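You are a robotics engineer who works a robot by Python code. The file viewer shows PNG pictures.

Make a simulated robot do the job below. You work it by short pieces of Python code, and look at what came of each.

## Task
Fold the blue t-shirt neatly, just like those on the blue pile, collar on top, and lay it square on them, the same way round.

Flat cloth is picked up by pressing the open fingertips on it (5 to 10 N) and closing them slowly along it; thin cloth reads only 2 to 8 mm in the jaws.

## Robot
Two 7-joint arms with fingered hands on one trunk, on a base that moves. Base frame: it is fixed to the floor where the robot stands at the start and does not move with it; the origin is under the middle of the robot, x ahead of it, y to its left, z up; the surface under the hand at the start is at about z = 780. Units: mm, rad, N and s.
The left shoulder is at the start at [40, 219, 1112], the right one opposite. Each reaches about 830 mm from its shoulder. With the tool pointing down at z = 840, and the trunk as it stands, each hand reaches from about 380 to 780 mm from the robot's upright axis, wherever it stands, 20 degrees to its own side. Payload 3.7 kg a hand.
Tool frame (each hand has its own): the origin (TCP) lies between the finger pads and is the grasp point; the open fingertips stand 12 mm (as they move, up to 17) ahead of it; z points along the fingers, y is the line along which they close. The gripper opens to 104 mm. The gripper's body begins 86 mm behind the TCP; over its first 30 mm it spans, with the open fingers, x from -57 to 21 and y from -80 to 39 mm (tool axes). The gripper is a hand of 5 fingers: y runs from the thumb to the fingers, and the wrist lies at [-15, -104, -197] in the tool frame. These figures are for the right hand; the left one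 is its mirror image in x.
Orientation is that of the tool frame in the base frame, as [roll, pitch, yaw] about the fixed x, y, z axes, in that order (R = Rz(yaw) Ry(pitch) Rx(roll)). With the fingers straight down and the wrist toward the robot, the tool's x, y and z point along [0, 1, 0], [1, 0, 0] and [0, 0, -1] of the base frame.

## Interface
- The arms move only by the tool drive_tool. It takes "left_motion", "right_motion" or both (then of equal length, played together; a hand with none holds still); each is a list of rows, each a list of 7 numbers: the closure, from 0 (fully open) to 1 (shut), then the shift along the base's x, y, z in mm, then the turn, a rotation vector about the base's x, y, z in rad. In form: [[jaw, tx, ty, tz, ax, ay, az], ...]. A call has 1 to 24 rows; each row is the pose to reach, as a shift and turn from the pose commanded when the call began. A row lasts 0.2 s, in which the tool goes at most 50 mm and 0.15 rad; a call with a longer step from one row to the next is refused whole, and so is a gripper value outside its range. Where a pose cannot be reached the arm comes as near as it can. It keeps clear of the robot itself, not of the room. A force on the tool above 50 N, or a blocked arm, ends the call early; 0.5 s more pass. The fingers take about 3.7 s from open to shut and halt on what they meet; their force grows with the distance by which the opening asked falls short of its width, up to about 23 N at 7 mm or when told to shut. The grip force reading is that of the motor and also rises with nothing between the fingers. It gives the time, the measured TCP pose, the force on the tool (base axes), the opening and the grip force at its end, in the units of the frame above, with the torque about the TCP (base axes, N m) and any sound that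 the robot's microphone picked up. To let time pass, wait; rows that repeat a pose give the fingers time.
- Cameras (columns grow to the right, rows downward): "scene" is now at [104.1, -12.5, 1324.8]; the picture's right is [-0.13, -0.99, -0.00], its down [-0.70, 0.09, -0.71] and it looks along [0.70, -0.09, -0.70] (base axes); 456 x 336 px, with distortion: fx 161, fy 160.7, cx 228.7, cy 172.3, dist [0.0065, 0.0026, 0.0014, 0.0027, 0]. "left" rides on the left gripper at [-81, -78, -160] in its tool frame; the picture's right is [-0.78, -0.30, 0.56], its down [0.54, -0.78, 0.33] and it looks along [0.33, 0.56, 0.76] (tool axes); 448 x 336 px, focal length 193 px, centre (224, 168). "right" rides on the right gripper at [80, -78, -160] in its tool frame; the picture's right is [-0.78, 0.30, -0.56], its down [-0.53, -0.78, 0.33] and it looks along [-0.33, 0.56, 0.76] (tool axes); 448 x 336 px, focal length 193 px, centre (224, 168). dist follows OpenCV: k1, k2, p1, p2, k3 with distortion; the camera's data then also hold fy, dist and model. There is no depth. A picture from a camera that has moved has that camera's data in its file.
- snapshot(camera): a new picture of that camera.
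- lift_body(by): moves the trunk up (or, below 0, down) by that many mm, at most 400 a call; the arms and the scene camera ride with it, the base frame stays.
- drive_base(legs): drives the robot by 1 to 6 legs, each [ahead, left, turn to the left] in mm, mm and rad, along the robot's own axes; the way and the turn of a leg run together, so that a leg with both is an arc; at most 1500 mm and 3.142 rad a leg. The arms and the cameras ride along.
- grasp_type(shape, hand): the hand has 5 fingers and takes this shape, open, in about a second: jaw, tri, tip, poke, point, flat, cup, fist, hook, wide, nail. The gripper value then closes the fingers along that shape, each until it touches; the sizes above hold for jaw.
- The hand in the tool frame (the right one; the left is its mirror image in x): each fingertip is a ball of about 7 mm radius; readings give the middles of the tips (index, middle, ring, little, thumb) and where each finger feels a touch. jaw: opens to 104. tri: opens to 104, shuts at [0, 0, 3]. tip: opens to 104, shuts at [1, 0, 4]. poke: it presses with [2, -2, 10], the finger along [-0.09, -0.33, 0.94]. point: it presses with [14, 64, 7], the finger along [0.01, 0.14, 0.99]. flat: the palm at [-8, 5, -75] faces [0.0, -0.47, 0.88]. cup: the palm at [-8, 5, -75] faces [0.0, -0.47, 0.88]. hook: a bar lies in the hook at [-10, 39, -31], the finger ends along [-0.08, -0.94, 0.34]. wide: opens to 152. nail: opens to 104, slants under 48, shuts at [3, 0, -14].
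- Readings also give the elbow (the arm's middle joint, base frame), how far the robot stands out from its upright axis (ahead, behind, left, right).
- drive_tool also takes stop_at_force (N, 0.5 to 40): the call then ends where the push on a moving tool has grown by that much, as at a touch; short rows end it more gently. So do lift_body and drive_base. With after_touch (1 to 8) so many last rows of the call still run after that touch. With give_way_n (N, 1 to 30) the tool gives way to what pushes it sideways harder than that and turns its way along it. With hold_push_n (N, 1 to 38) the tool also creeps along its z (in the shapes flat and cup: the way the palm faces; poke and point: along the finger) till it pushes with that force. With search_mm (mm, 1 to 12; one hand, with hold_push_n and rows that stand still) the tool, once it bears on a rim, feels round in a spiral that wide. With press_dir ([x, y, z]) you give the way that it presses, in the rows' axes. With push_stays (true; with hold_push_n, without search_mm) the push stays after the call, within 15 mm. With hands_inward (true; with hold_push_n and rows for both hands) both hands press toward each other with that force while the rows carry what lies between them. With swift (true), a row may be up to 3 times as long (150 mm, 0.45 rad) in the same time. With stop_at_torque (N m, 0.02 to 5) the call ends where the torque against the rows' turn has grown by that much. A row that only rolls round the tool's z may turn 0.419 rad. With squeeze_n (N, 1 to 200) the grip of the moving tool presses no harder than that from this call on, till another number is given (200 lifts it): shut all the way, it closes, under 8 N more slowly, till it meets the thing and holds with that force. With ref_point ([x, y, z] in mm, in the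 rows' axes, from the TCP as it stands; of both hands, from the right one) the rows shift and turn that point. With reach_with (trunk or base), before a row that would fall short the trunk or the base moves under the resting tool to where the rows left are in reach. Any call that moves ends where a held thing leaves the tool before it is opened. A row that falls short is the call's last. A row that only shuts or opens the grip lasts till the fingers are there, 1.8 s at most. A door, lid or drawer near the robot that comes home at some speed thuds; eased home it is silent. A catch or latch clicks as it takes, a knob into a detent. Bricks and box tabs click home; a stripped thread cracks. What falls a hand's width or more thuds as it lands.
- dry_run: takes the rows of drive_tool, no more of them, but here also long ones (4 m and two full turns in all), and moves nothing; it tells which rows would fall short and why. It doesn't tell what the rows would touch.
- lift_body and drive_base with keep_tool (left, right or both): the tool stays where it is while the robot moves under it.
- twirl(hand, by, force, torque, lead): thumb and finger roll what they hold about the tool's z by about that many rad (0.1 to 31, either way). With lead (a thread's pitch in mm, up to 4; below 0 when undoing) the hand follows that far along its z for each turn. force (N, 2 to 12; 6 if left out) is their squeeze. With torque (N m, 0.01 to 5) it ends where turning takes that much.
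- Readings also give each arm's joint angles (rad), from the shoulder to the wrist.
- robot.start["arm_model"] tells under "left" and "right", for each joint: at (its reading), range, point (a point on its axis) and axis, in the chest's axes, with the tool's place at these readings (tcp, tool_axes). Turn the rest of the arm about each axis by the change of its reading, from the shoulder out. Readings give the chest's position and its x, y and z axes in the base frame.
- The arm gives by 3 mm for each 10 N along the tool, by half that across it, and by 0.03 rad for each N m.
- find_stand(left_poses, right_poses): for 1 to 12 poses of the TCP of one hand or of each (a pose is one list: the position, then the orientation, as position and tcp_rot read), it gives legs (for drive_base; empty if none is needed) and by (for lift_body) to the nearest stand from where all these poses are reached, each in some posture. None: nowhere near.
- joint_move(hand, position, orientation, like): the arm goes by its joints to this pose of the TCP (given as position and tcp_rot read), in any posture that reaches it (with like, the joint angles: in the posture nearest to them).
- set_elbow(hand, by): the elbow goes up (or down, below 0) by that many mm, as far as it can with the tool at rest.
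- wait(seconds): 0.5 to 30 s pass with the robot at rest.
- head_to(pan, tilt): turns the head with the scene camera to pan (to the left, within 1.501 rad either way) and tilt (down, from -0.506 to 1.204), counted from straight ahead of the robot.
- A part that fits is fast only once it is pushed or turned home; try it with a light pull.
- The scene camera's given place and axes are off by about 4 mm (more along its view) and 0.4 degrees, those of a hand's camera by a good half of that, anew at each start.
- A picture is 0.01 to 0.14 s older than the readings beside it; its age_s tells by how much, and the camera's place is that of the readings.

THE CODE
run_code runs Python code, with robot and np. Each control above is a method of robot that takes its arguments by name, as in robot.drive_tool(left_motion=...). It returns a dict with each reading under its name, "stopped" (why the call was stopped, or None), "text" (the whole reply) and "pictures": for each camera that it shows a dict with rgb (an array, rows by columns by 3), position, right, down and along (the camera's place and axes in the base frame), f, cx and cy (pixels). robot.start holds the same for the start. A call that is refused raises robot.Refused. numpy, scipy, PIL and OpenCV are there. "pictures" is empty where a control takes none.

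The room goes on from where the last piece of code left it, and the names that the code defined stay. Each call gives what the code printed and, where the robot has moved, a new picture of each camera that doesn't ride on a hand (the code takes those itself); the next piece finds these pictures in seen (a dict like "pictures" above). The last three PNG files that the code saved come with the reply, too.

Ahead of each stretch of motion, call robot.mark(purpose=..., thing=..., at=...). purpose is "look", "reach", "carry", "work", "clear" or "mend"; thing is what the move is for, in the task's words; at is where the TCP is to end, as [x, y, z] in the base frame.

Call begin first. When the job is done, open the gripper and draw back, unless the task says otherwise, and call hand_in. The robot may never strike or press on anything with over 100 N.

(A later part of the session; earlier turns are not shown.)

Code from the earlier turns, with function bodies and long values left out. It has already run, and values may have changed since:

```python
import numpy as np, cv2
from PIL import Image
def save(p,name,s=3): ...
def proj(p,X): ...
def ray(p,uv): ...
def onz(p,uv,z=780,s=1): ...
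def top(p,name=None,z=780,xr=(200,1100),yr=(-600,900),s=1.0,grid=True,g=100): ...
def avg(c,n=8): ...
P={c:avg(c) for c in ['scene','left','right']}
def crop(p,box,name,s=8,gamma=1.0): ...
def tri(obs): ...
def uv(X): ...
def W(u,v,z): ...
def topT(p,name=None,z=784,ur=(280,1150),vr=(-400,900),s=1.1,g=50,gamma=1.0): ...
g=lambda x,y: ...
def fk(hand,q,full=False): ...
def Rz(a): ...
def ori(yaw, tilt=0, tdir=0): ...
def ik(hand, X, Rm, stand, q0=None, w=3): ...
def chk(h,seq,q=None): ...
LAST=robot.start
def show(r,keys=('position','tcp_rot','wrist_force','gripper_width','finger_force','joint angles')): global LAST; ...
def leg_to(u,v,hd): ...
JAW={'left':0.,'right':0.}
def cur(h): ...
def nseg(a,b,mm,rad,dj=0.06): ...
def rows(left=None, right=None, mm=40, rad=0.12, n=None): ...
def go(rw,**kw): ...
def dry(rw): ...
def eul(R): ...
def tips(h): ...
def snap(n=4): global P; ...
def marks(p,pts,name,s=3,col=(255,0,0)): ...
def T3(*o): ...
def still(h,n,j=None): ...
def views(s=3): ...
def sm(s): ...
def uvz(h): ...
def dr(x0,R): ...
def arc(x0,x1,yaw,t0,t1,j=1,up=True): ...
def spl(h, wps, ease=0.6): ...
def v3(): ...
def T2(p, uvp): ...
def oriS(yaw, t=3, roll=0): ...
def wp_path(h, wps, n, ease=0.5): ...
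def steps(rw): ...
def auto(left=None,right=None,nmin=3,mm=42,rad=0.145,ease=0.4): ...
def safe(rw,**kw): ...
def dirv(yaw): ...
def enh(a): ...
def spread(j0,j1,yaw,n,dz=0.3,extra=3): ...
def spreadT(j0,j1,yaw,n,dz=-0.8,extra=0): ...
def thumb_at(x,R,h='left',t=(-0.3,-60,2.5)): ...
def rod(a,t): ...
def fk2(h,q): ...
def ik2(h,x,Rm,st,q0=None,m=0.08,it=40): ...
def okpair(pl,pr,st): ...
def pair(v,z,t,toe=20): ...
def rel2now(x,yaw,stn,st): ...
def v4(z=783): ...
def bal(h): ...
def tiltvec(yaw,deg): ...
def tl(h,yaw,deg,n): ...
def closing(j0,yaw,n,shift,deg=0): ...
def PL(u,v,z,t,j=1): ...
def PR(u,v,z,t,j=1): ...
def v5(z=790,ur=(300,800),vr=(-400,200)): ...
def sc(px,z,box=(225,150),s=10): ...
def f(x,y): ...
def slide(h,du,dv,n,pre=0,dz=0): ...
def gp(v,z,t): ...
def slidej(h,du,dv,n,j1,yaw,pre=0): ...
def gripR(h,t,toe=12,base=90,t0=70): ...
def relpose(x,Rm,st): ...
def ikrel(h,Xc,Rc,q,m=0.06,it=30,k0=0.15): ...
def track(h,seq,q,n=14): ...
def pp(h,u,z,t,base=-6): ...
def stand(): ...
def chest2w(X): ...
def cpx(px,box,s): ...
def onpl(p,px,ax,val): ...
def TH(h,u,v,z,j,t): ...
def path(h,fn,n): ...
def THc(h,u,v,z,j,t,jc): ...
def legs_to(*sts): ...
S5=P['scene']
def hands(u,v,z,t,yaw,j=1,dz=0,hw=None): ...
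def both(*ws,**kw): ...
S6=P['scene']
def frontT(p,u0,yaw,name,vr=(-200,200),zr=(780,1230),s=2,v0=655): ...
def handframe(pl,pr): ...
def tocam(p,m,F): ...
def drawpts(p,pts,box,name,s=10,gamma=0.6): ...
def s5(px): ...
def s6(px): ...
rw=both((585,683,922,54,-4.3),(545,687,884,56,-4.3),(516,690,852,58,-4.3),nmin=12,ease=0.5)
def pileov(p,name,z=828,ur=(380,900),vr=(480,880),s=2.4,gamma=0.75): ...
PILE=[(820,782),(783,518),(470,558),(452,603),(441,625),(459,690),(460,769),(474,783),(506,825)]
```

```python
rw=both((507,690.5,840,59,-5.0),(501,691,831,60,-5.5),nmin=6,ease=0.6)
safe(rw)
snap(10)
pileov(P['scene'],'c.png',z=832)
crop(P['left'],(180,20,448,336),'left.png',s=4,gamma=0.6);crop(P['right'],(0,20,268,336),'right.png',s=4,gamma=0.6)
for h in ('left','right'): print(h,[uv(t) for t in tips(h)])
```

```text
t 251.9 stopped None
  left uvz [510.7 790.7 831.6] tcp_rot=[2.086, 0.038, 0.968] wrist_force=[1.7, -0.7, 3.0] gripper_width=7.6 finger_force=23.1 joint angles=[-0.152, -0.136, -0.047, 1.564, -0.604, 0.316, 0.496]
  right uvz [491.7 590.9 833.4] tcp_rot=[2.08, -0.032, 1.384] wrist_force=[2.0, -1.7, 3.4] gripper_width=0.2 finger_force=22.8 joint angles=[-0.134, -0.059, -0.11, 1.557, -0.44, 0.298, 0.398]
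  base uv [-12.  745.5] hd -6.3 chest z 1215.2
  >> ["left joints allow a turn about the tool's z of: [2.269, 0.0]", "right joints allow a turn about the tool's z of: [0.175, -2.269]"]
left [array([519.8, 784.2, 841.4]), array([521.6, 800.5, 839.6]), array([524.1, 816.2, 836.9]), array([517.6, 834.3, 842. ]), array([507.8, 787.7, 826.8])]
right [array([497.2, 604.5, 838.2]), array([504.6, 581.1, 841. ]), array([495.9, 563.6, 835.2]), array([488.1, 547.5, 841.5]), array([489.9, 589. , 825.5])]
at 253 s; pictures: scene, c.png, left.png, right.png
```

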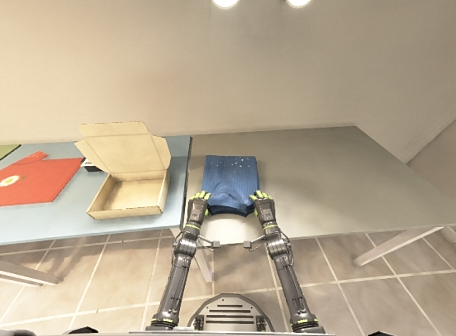

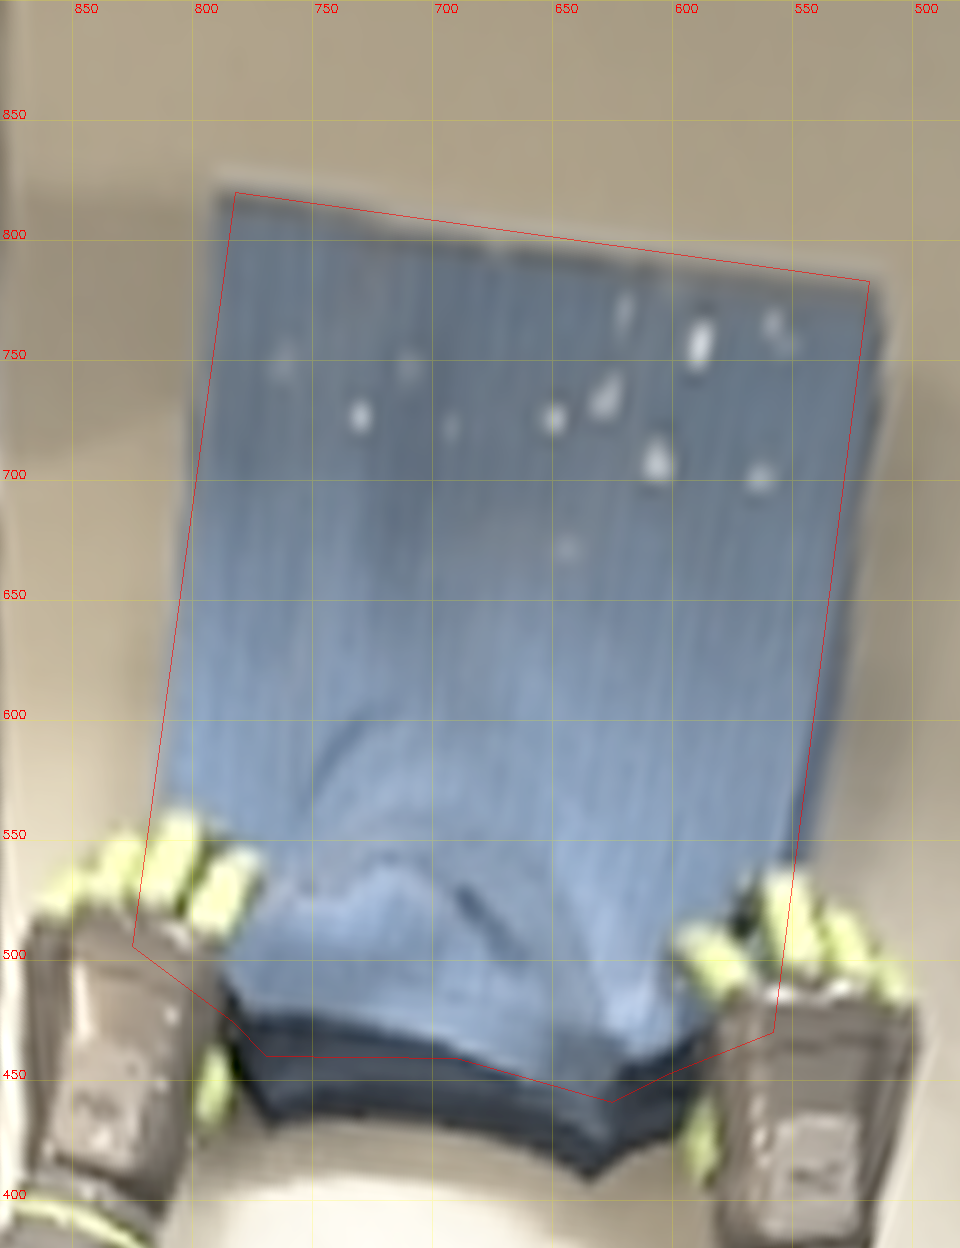

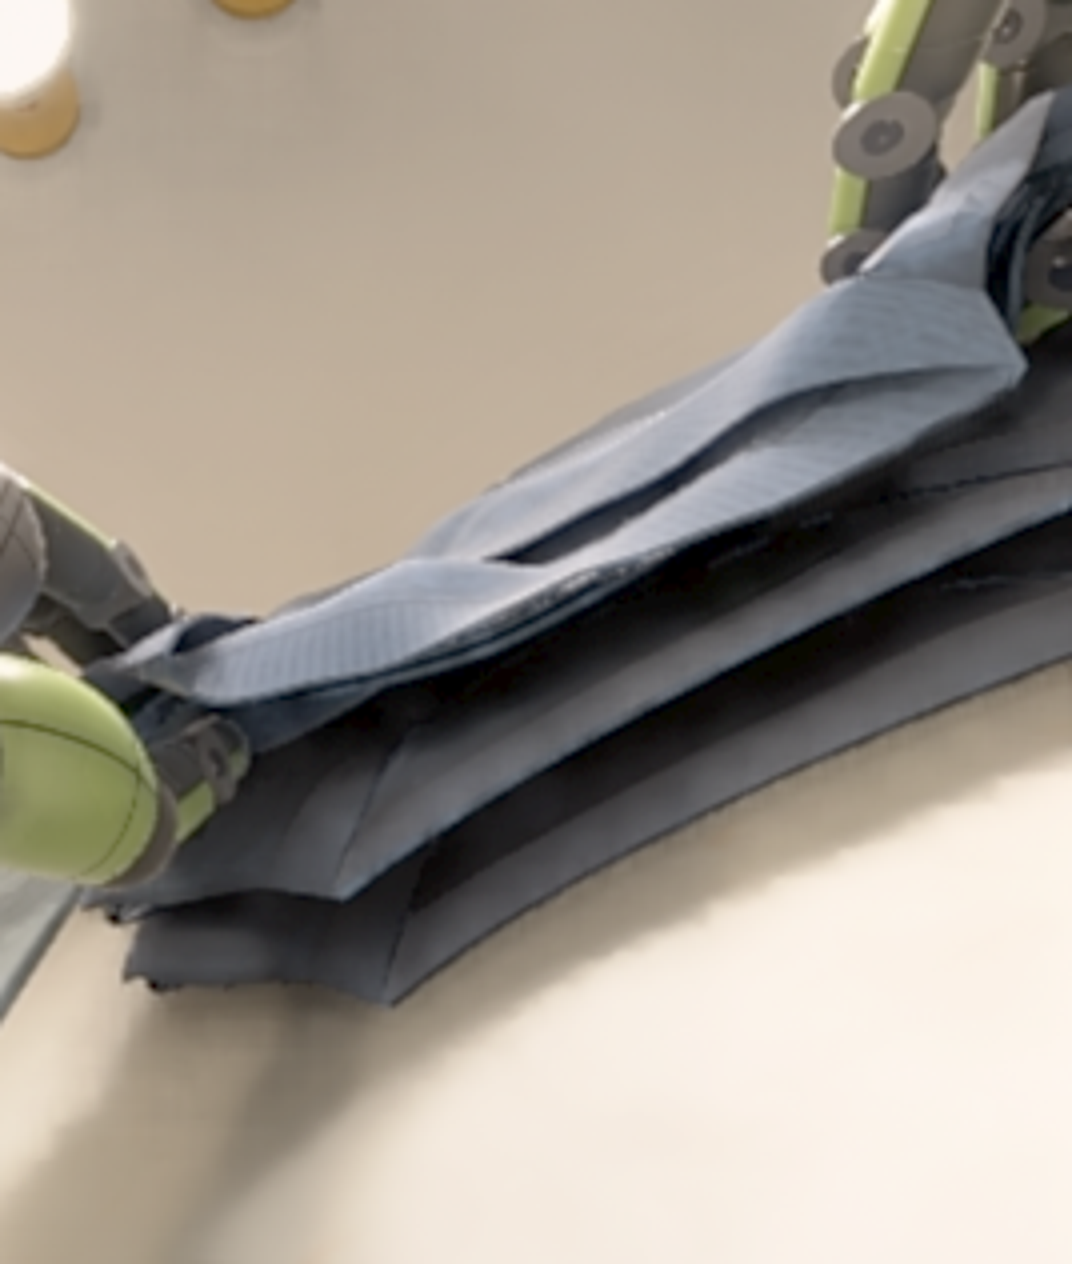

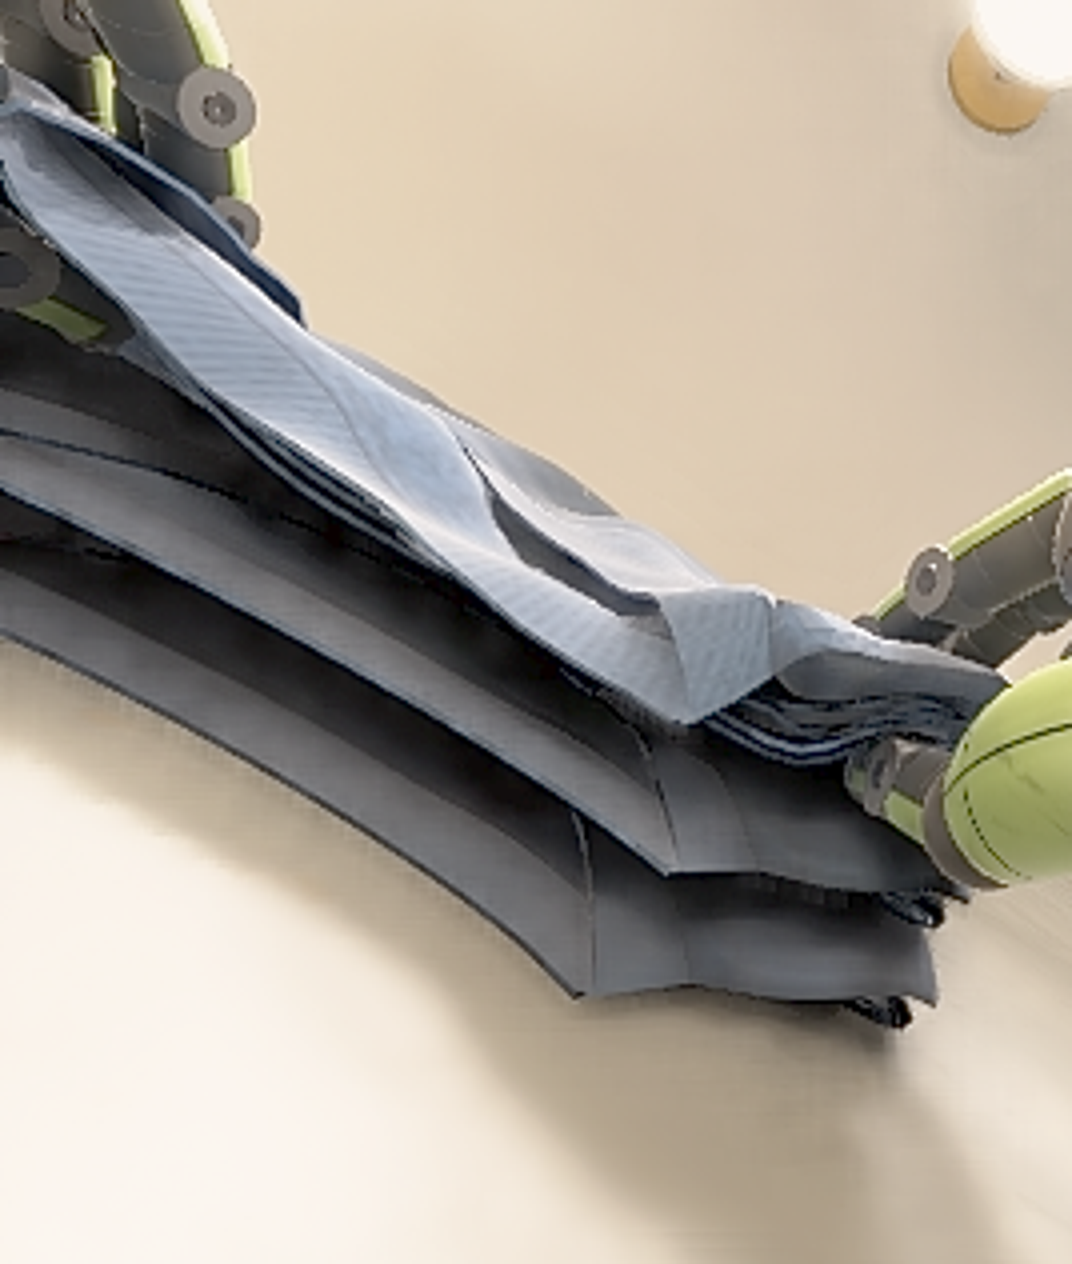

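```python
def THb(h,u,v,z,j,t,yaw=-5.5):
    Rm=gripR(h,t,base=yaw);return (j,tuple(thumb_at((u,v,z),Rm,h,(0,-(8+52*(1-j)),2.5))),Rm)
robot.mark(purpose='clear',thing='blue t-shirt',at=W(445,800,850).tolist())
rw=auto(left=[THb('left',508,789,828,0.85,60),THb('left',502,790,828,0.68,60),THb('left',470,796,824,0.62,60),THb('left',435,802,824,0.6,58)],
        right=[THb('right',490,589,827,0.85,60),THb('right',484,589,827,0.68,60),THb('right',452,590,823,0.62,60),THb('right',417,591,823,0.6,58)],nmin=15,ease=0.3)
safe(rw)
snap(10)
pileov(P['scene'],'c.png',z=830)
save(P['left'],'left.png');save(P['right'],'right.png')
```

```text
t 256.7 stopped None
  left uvz [447.8 799.6 848.3] tcp_rot=[2.126, 0.044, 0.974] wrist_force=[0.6, -0.7, -0.3] gripper_width=41.4 finger_force=0.0 joint angles=[-0.349, -0.019, -0.178, 1.815, -0.161, 0.188, 0.126]
  right uvz [429.6 590.8 846.2] tcp_rot=[2.128, -0.045, 1.381] wrist_force=[-0.2, -0.8, 0.4] gripper_width=41.4 finger_force=0.0 joint angles=[-0.33, 0.005, -0.162, 1.801, -0.339, 0.194, 0.335]
  base uv [-12.  745.5] hd -6.3 chest z 1215.6
  >> ["left joints allow a turn about the tool's z of: [5.061, -0.175]", "right joints allow a turn about the tool's z of: [0.175, -5.236]"]
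at 257 s; pictures: scene, c.png, left.png, right.png
```

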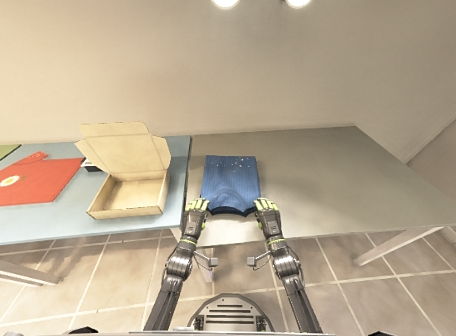

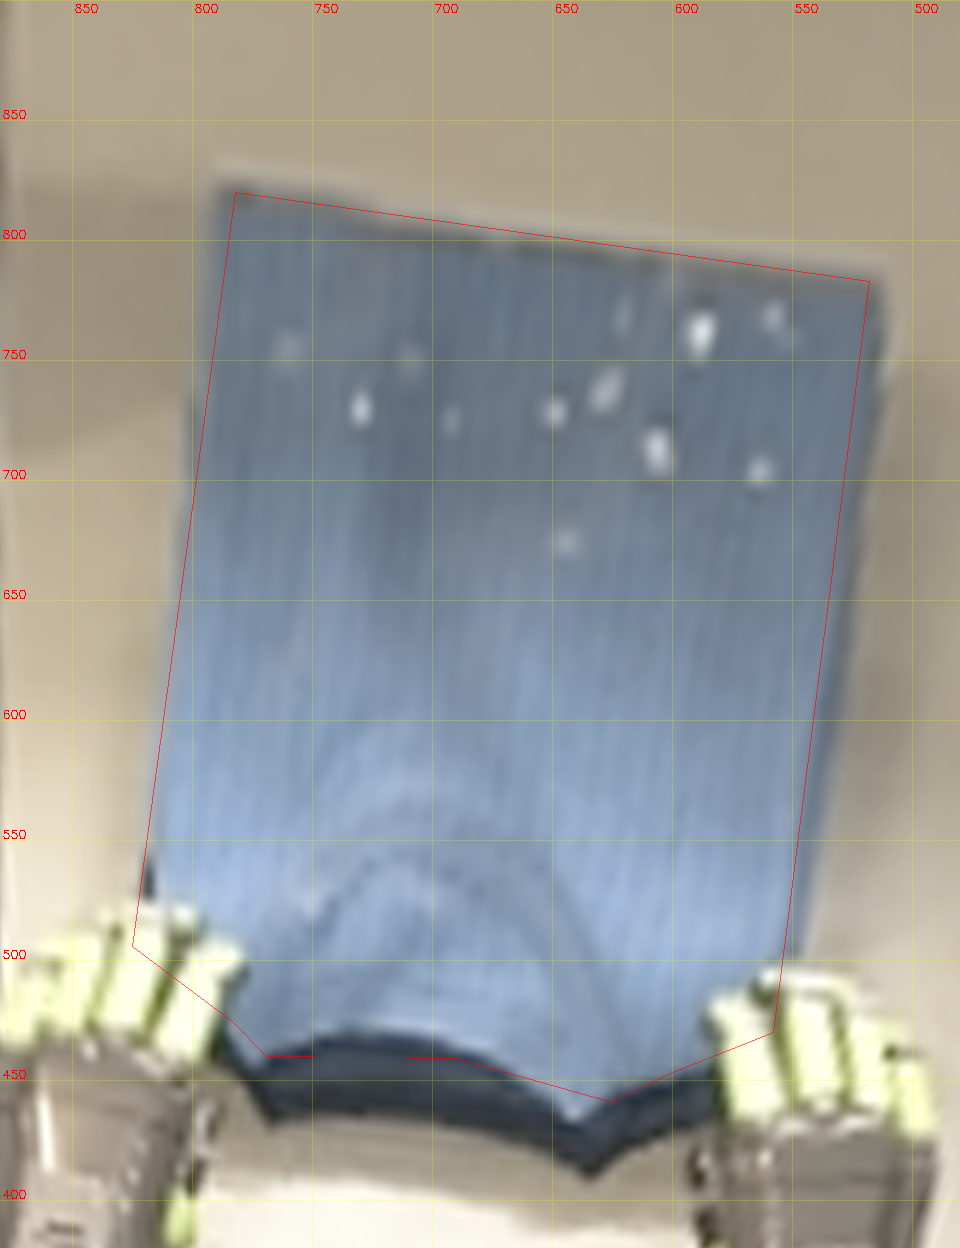

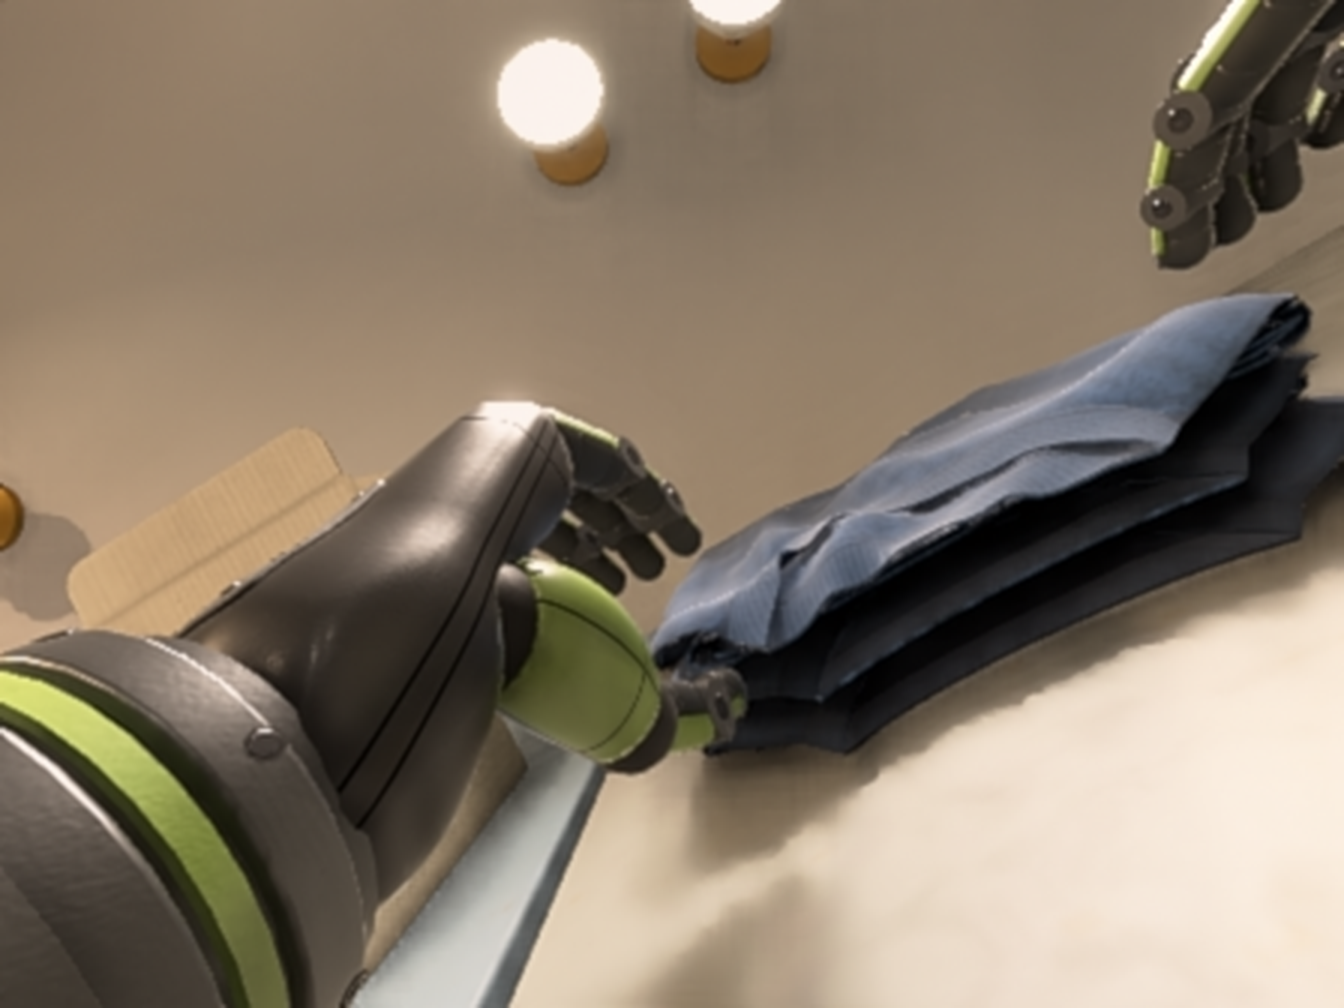

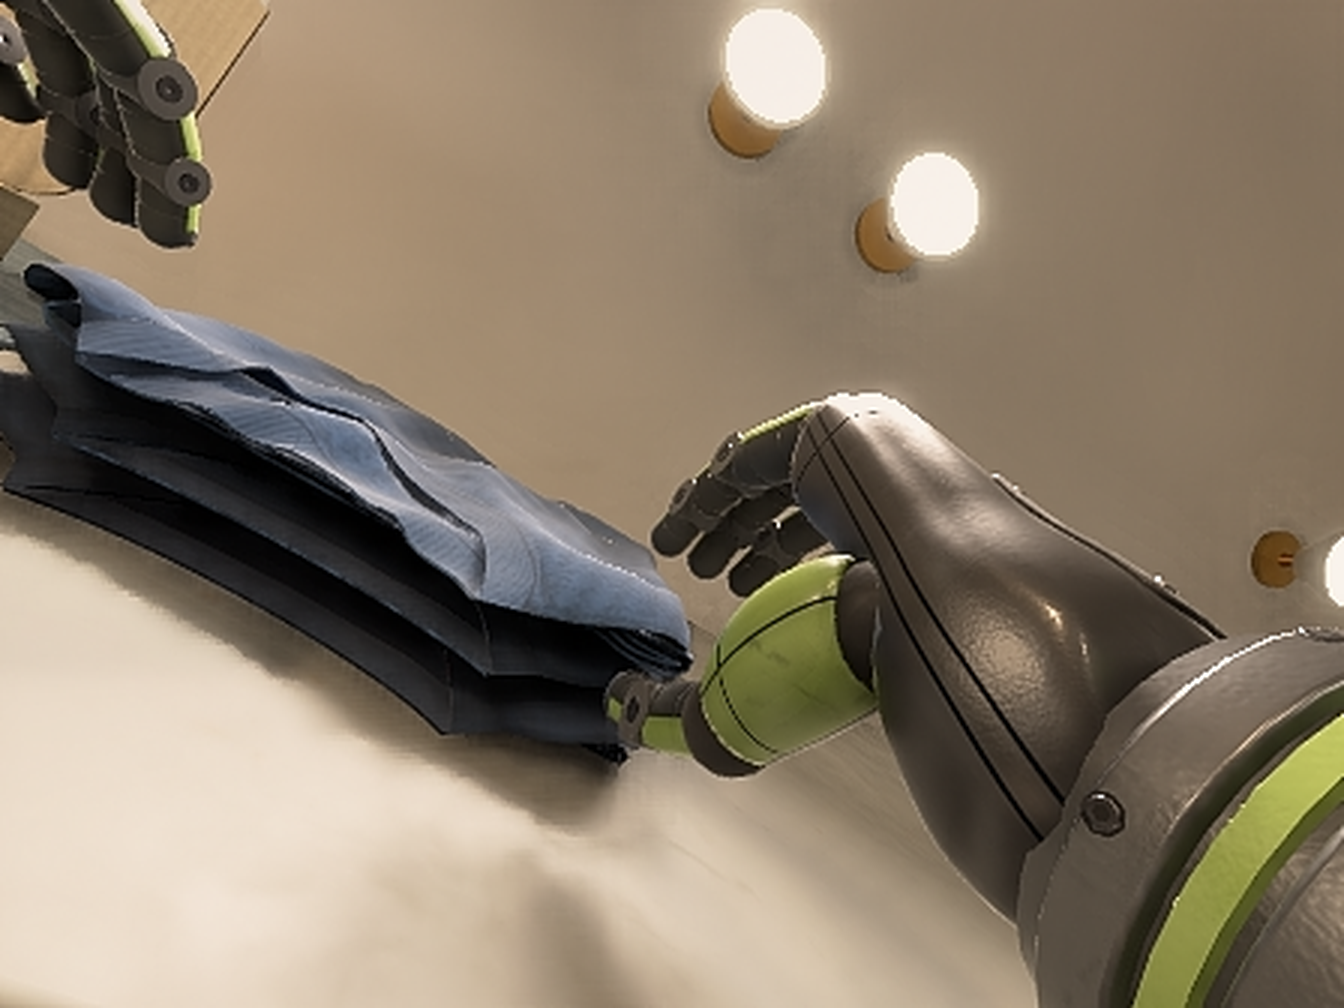

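```python
Lp,Rp=P['left'],P['right']
print('mine tip L',T3((Lp,(768,650)),(Rp,(78,352))),'tip R',T3((Lp,(1168,447)),(Rp,(481,600))))
print('top tip L',T3((Lp,(822,699)),(Rp,(55,437))),'tip R',T3((Lp,(1246,479)),(Rp,(490,674))))
print('low tip L',T3((Lp,(848,753)),(Rp,(4,488))),'tip R',T3((Lp,(1298,538)),(Rp,(446,735))))
print('mine shoulder R',T3((Lp,(1308,312)),(Rp,(692,660))),'L',T3((Lp,(653,652)),(Rp,(26,272))))
print('mine front neck',T3((Lp,(835,517)),(Rp,(262,368))))
crop(Lp,(205,85,448,265),'left.png',s=6,gamma=0.5);crop(Rp,(0,75,243,265),'right.png',s=6,gamma=0.5)
crop(P['scene'],(185,140,280,230),'a.png',s=11,gamma=0.8)
```

```text
mine tip L (array([457.2, 781.5, 823.9]), [array([-0.9, -1.8]), array([-1.8,  1.6])]) tip R (array([444.4, 643.1, 818.1]), [array([-0.5, -0.6]), array([-0.4,  0.6])])
top tip L (array([457.3, 774.4, 799.6]), [array([-0.4, -0.8]), array([-0.9,  0.8])]) tip R (array([446.2, 627.6, 797.2]), [array([-0.4, -0.5]), array([-0.3,  0.5])])
low tip L (array([454.5, 776.2, 781. ]), [array([-0.4, -0.8]), array([-0.9,  0.7])]) tip R (array([438.3, 630.5, 777.3]), [array([0.3, 0.2]), array([ 0.2, -0.2])])
mine shoulder R (array([477.3, 554. , 826.9]), [array([-1.2, -1.6]), array([-0.8,  1.5])]) L (array([485. , 822.1, 836.3]), [array([0.3, 0.6]), array([ 0.6, -0.6])])
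mine front neck (array([457.6, 738.6, 848.9]), [array([0.2, 0.3]), array([ 0.2, -0.3])])
at 257 s; pictures: left.png, right.png, a.png
```

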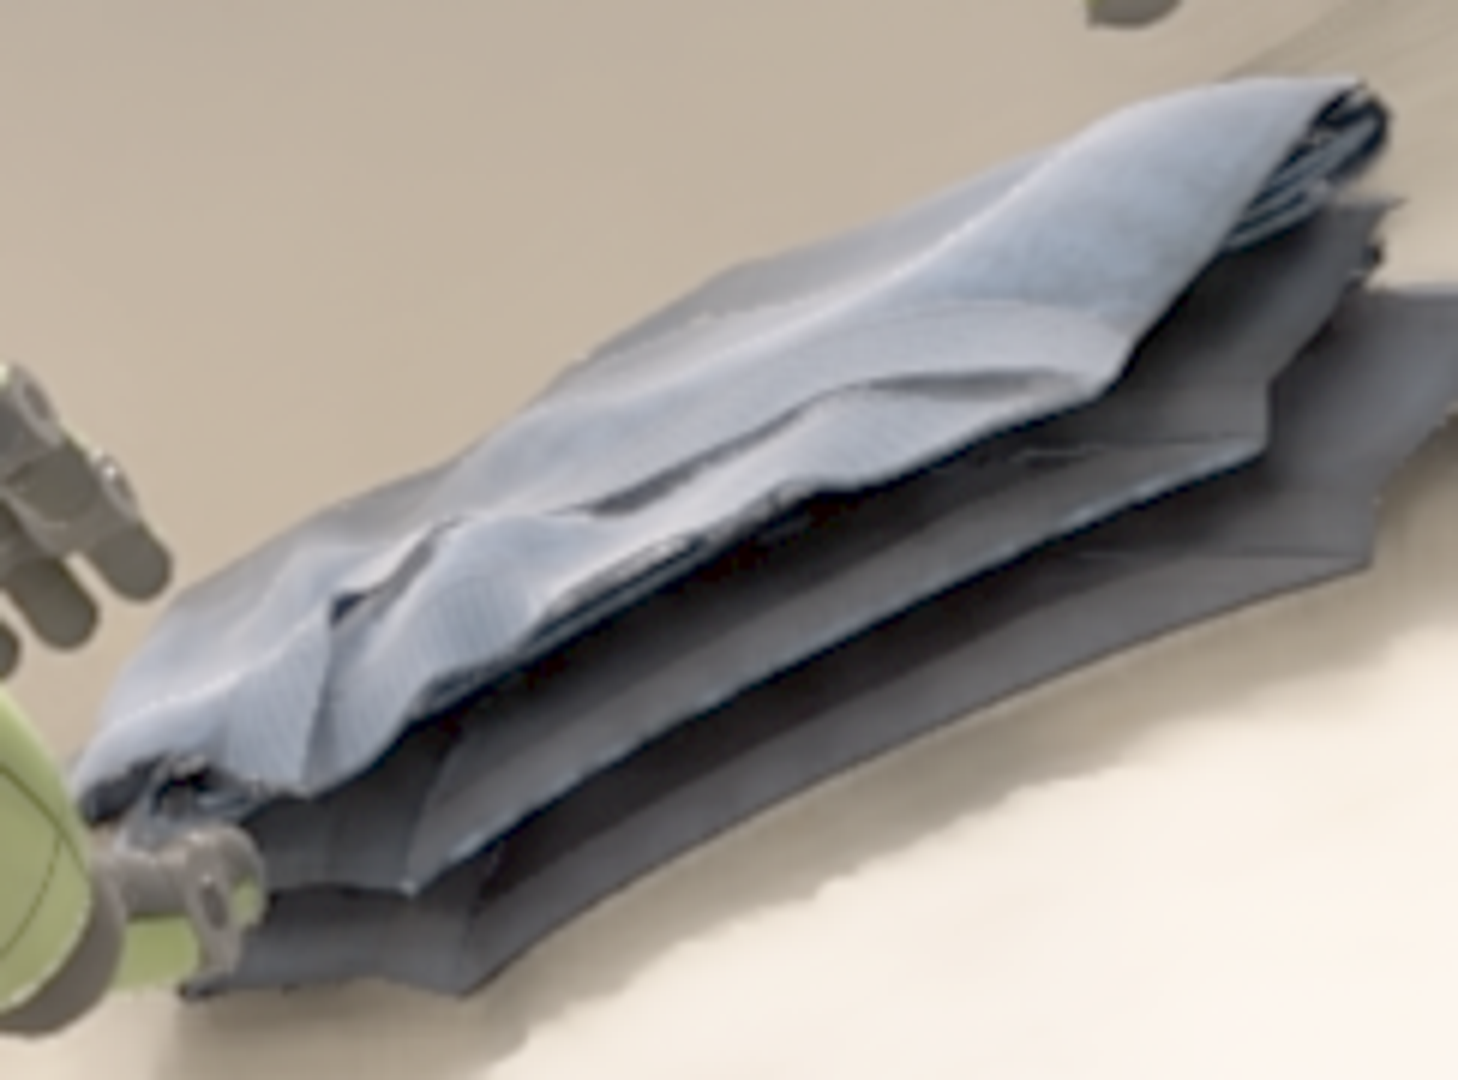

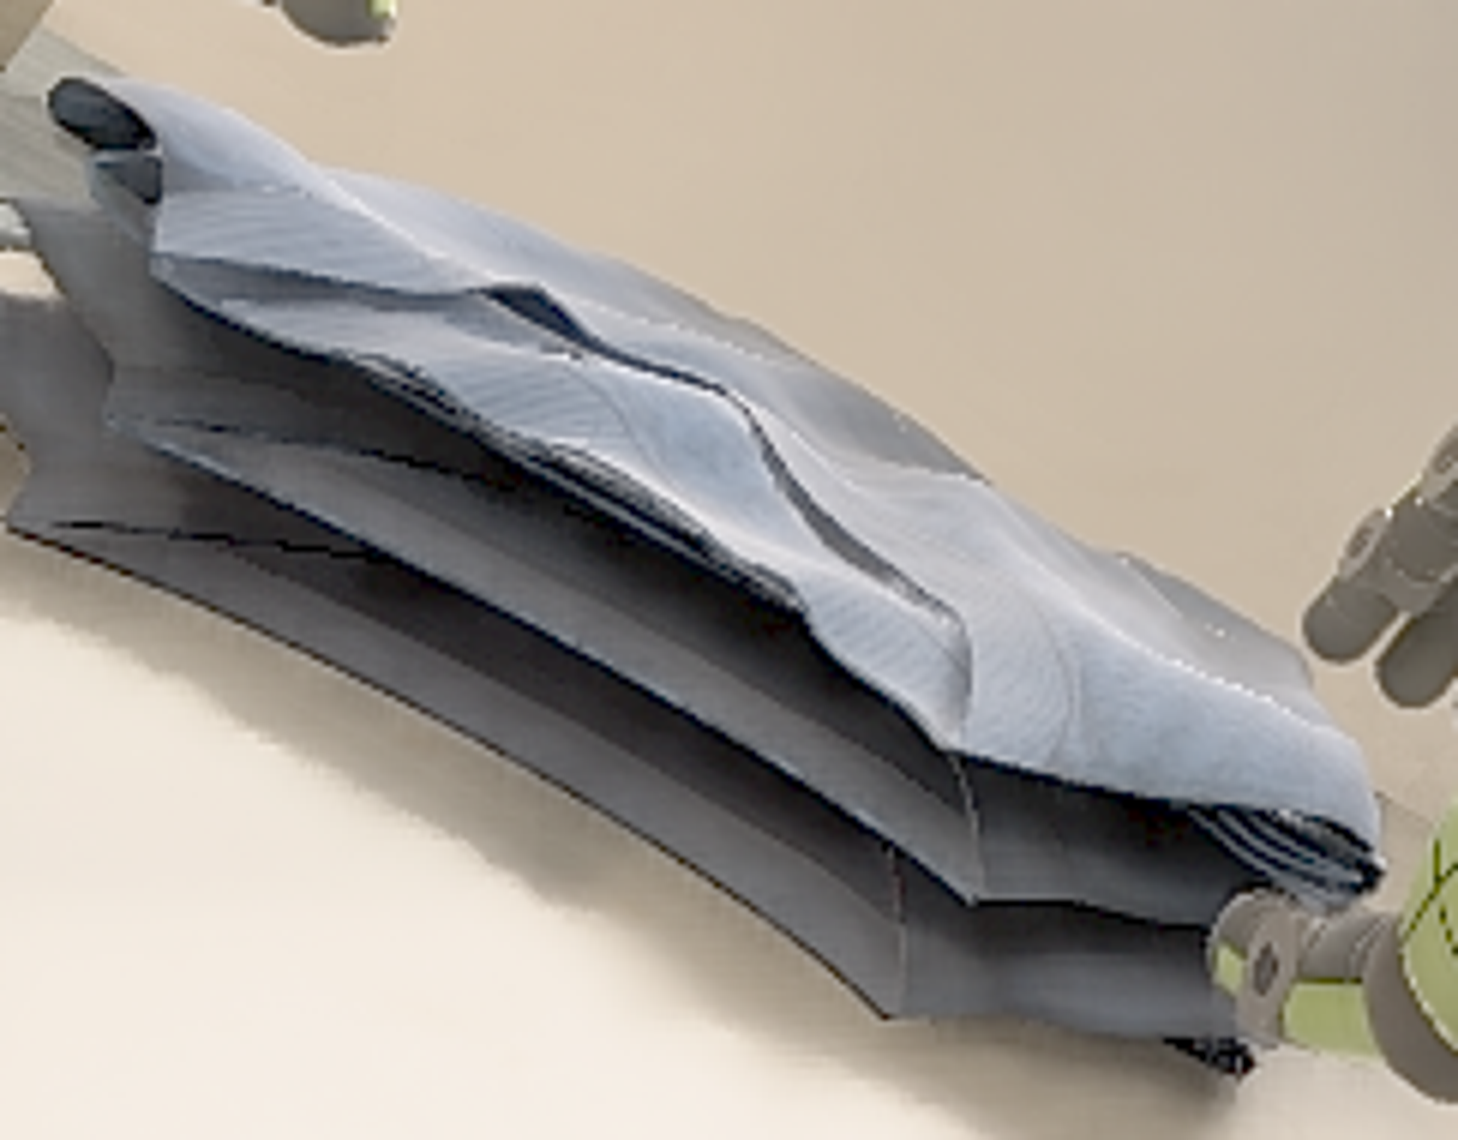

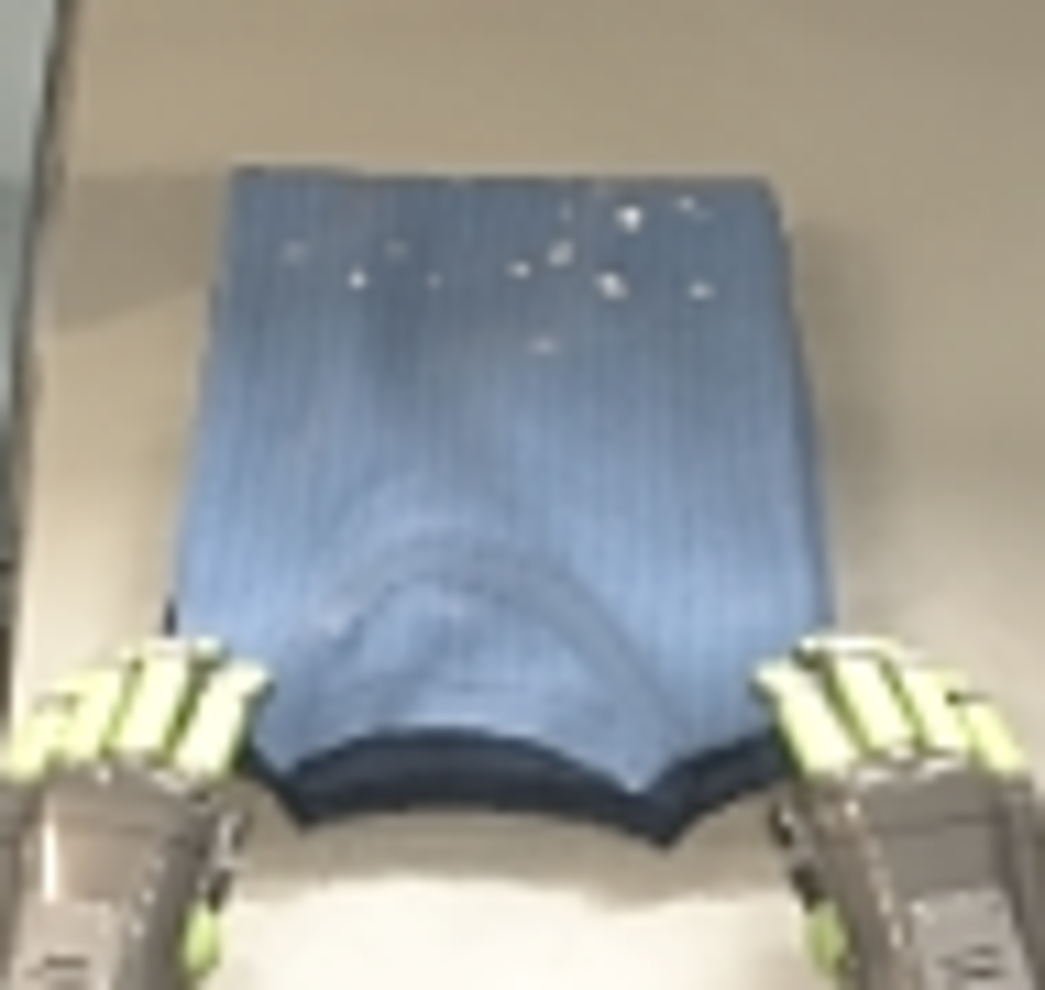

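```python
print(uv(Lp['position']),uv(Rp['position']))
for nm,p,box,pxs in (('L',Lp,(205,85),[(200,585),(330,505),(450,462),(585,352),(740,265),(900,210),(1050,145),(1180,88)]),('R',Rp,(0,75),[(200,103),(350,168),(560,240),(745,320),(900,415),(985,482),(1125,552),(1290,648)])):
    for px in pxs:
        print(nm,[onpl(p,cpx(px,box,6),0,u)[1:].round().tolist() for u in (500,580,680,780)])
def lc(px): return cpx(px,(205,85),6)
def rc(px): return cpx(px,(0,75),6)
S7=P['scene']
print(uv(tri([(Rp,rc((1218,630))),(S7,cpx((700,291),(185,140),11))])[0]),tri([(Rp,rc((1218,630))),(S7,cpx((700,291),(185,140),11))])[1])
```

```text
[255.7 774.6 869.6] [245.8 650.8 867.6]
L [[780.0, 860.0], [782.0, 856.0], [784.0, 852.0], [787.0, 848.0]]
L [[748.0, 860.0], [740.0, 857.0], [729.0, 853.0], [718.0, 849.0]]
L [[723.0, 855.0], [706.0, 850.0], [684.0, 844.0], [663.0, 838.0]]
L [[688.0, 860.0], [659.0, 857.0], [623.0, 854.0], [588.0, 850.0]]
L [[652.0, 860.0], [612.0, 856.0], [561.0, 852.0], [511.0, 848.0]]
L [[619.0, 853.0], [568.0, 847.0], [505.0, 840.0], [441.0, 833.0]]
L [[588.0, 848.0], [527.0, 842.0], [450.0, 833.0], [374.0, 824.0]]
L [[561.0, 845.0], [491.0, 837.0], [403.0, 827.0], [316.0, 817.0]]
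R [[815.0, 845.0], [866.0, 838.0], [931.0, 829.0], [995.0, 820.0]]
R [[790.0, 848.0], [834.0, 842.0], [889.0, 834.0], [944.0, 826.0]]
R [[755.0, 856.0], [788.0, 852.0], [830.0, 848.0], [871.0, 843.0]]
R [[721.0, 860.0], [743.0, 858.0], [770.0, 856.0], [798.0, 853.0]]
R [[687.0, 860.0], [698.0, 857.0], [712.0, 854.0], [726.0, 851.0]]
R [[666.0, 857.0], [670.0, 853.0], [676.0, 849.0], [682.0, 844.0]]
R [[633.0, 859.0], [628.0, 856.0], [621.0, 852.0], [614.0, 849.0]]
R [[591.0, 859.0], [572.0, 856.0], [549.0, 852.0], [525.0, 849.0]]
[688.1 571.2 844.5] [array([1.4, 0.6]), array([-0.7,  0. ])]
at 257 s; pictures: none, as the robot has not moved
```

```python
robot.mark(purpose='work',thing='blue t-shirt (pat it flat)',at=W(725,760,775).tolist())
r=robot.grasp_type(shape='flat',hand='left');r=robot.grasp_type(shape='flat',hand='right');show(r);JAW['left']=JAW['right']=0
print(LAST['left_fingertips'],LAST['right_fingertips'])
n=np.array([0,-0.47,0.88]);n/=np.linalg.norm(n);fw=np.array([0,n[2],-n[1]])
for t in LAST['right_fingertips']+[[-8,5,-75]]: print(t[0],round(fw@t,1),round(n@t,1))
views()
```

```text
t 258.5 stopped None
  left uvz [447.8 799.7 848.4] tcp_rot=[2.124, 0.044, 0.974] wrist_force=[0.8, -0.6, -0.3] gripper_width=0.0 finger_force=0.0 joint angles=[-0.349, -0.019, -0.178, 1.815, -0.161, 0.188, 0.126]
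  right uvz [429.7 590.9 846.5] tcp_rot=[2.128, -0.045, 1.38] wrist_force=[-0.6, -0.7, 0.4] gripper_width=0.0 finger_force=0.1 joint angles=[-0.33, 0.005, -0.161, 1.801, -0.339, 0.194, 0.337]
  base uv [-12.  745.5] hd -6.3 chest z 1215.6
[[-12.3, 96.1, -26.0], [11.0, 106.2, -18.8], [32.7, 97.1, -23.6], [54.8, 75.2, -36.0], [-40.7, 57.1, -46.6]] [[10.8, 93.8, -22.1], [-10.1, 102.8, -16.3], [-31.3, 93.6, -20.0], [-54.2, 73.1, -32.2], [43.6, 53.7, -46.1]]
10.8 72.3 -63.7
-10.1 83.0 -62.8
-31.3 73.1 -61.7
-54.2 49.3 -62.8
43.6 25.6 -66.0
-8 -30.9 -68.5
at 259 s; pictures: scene, scene.png, left.png, right.png
```

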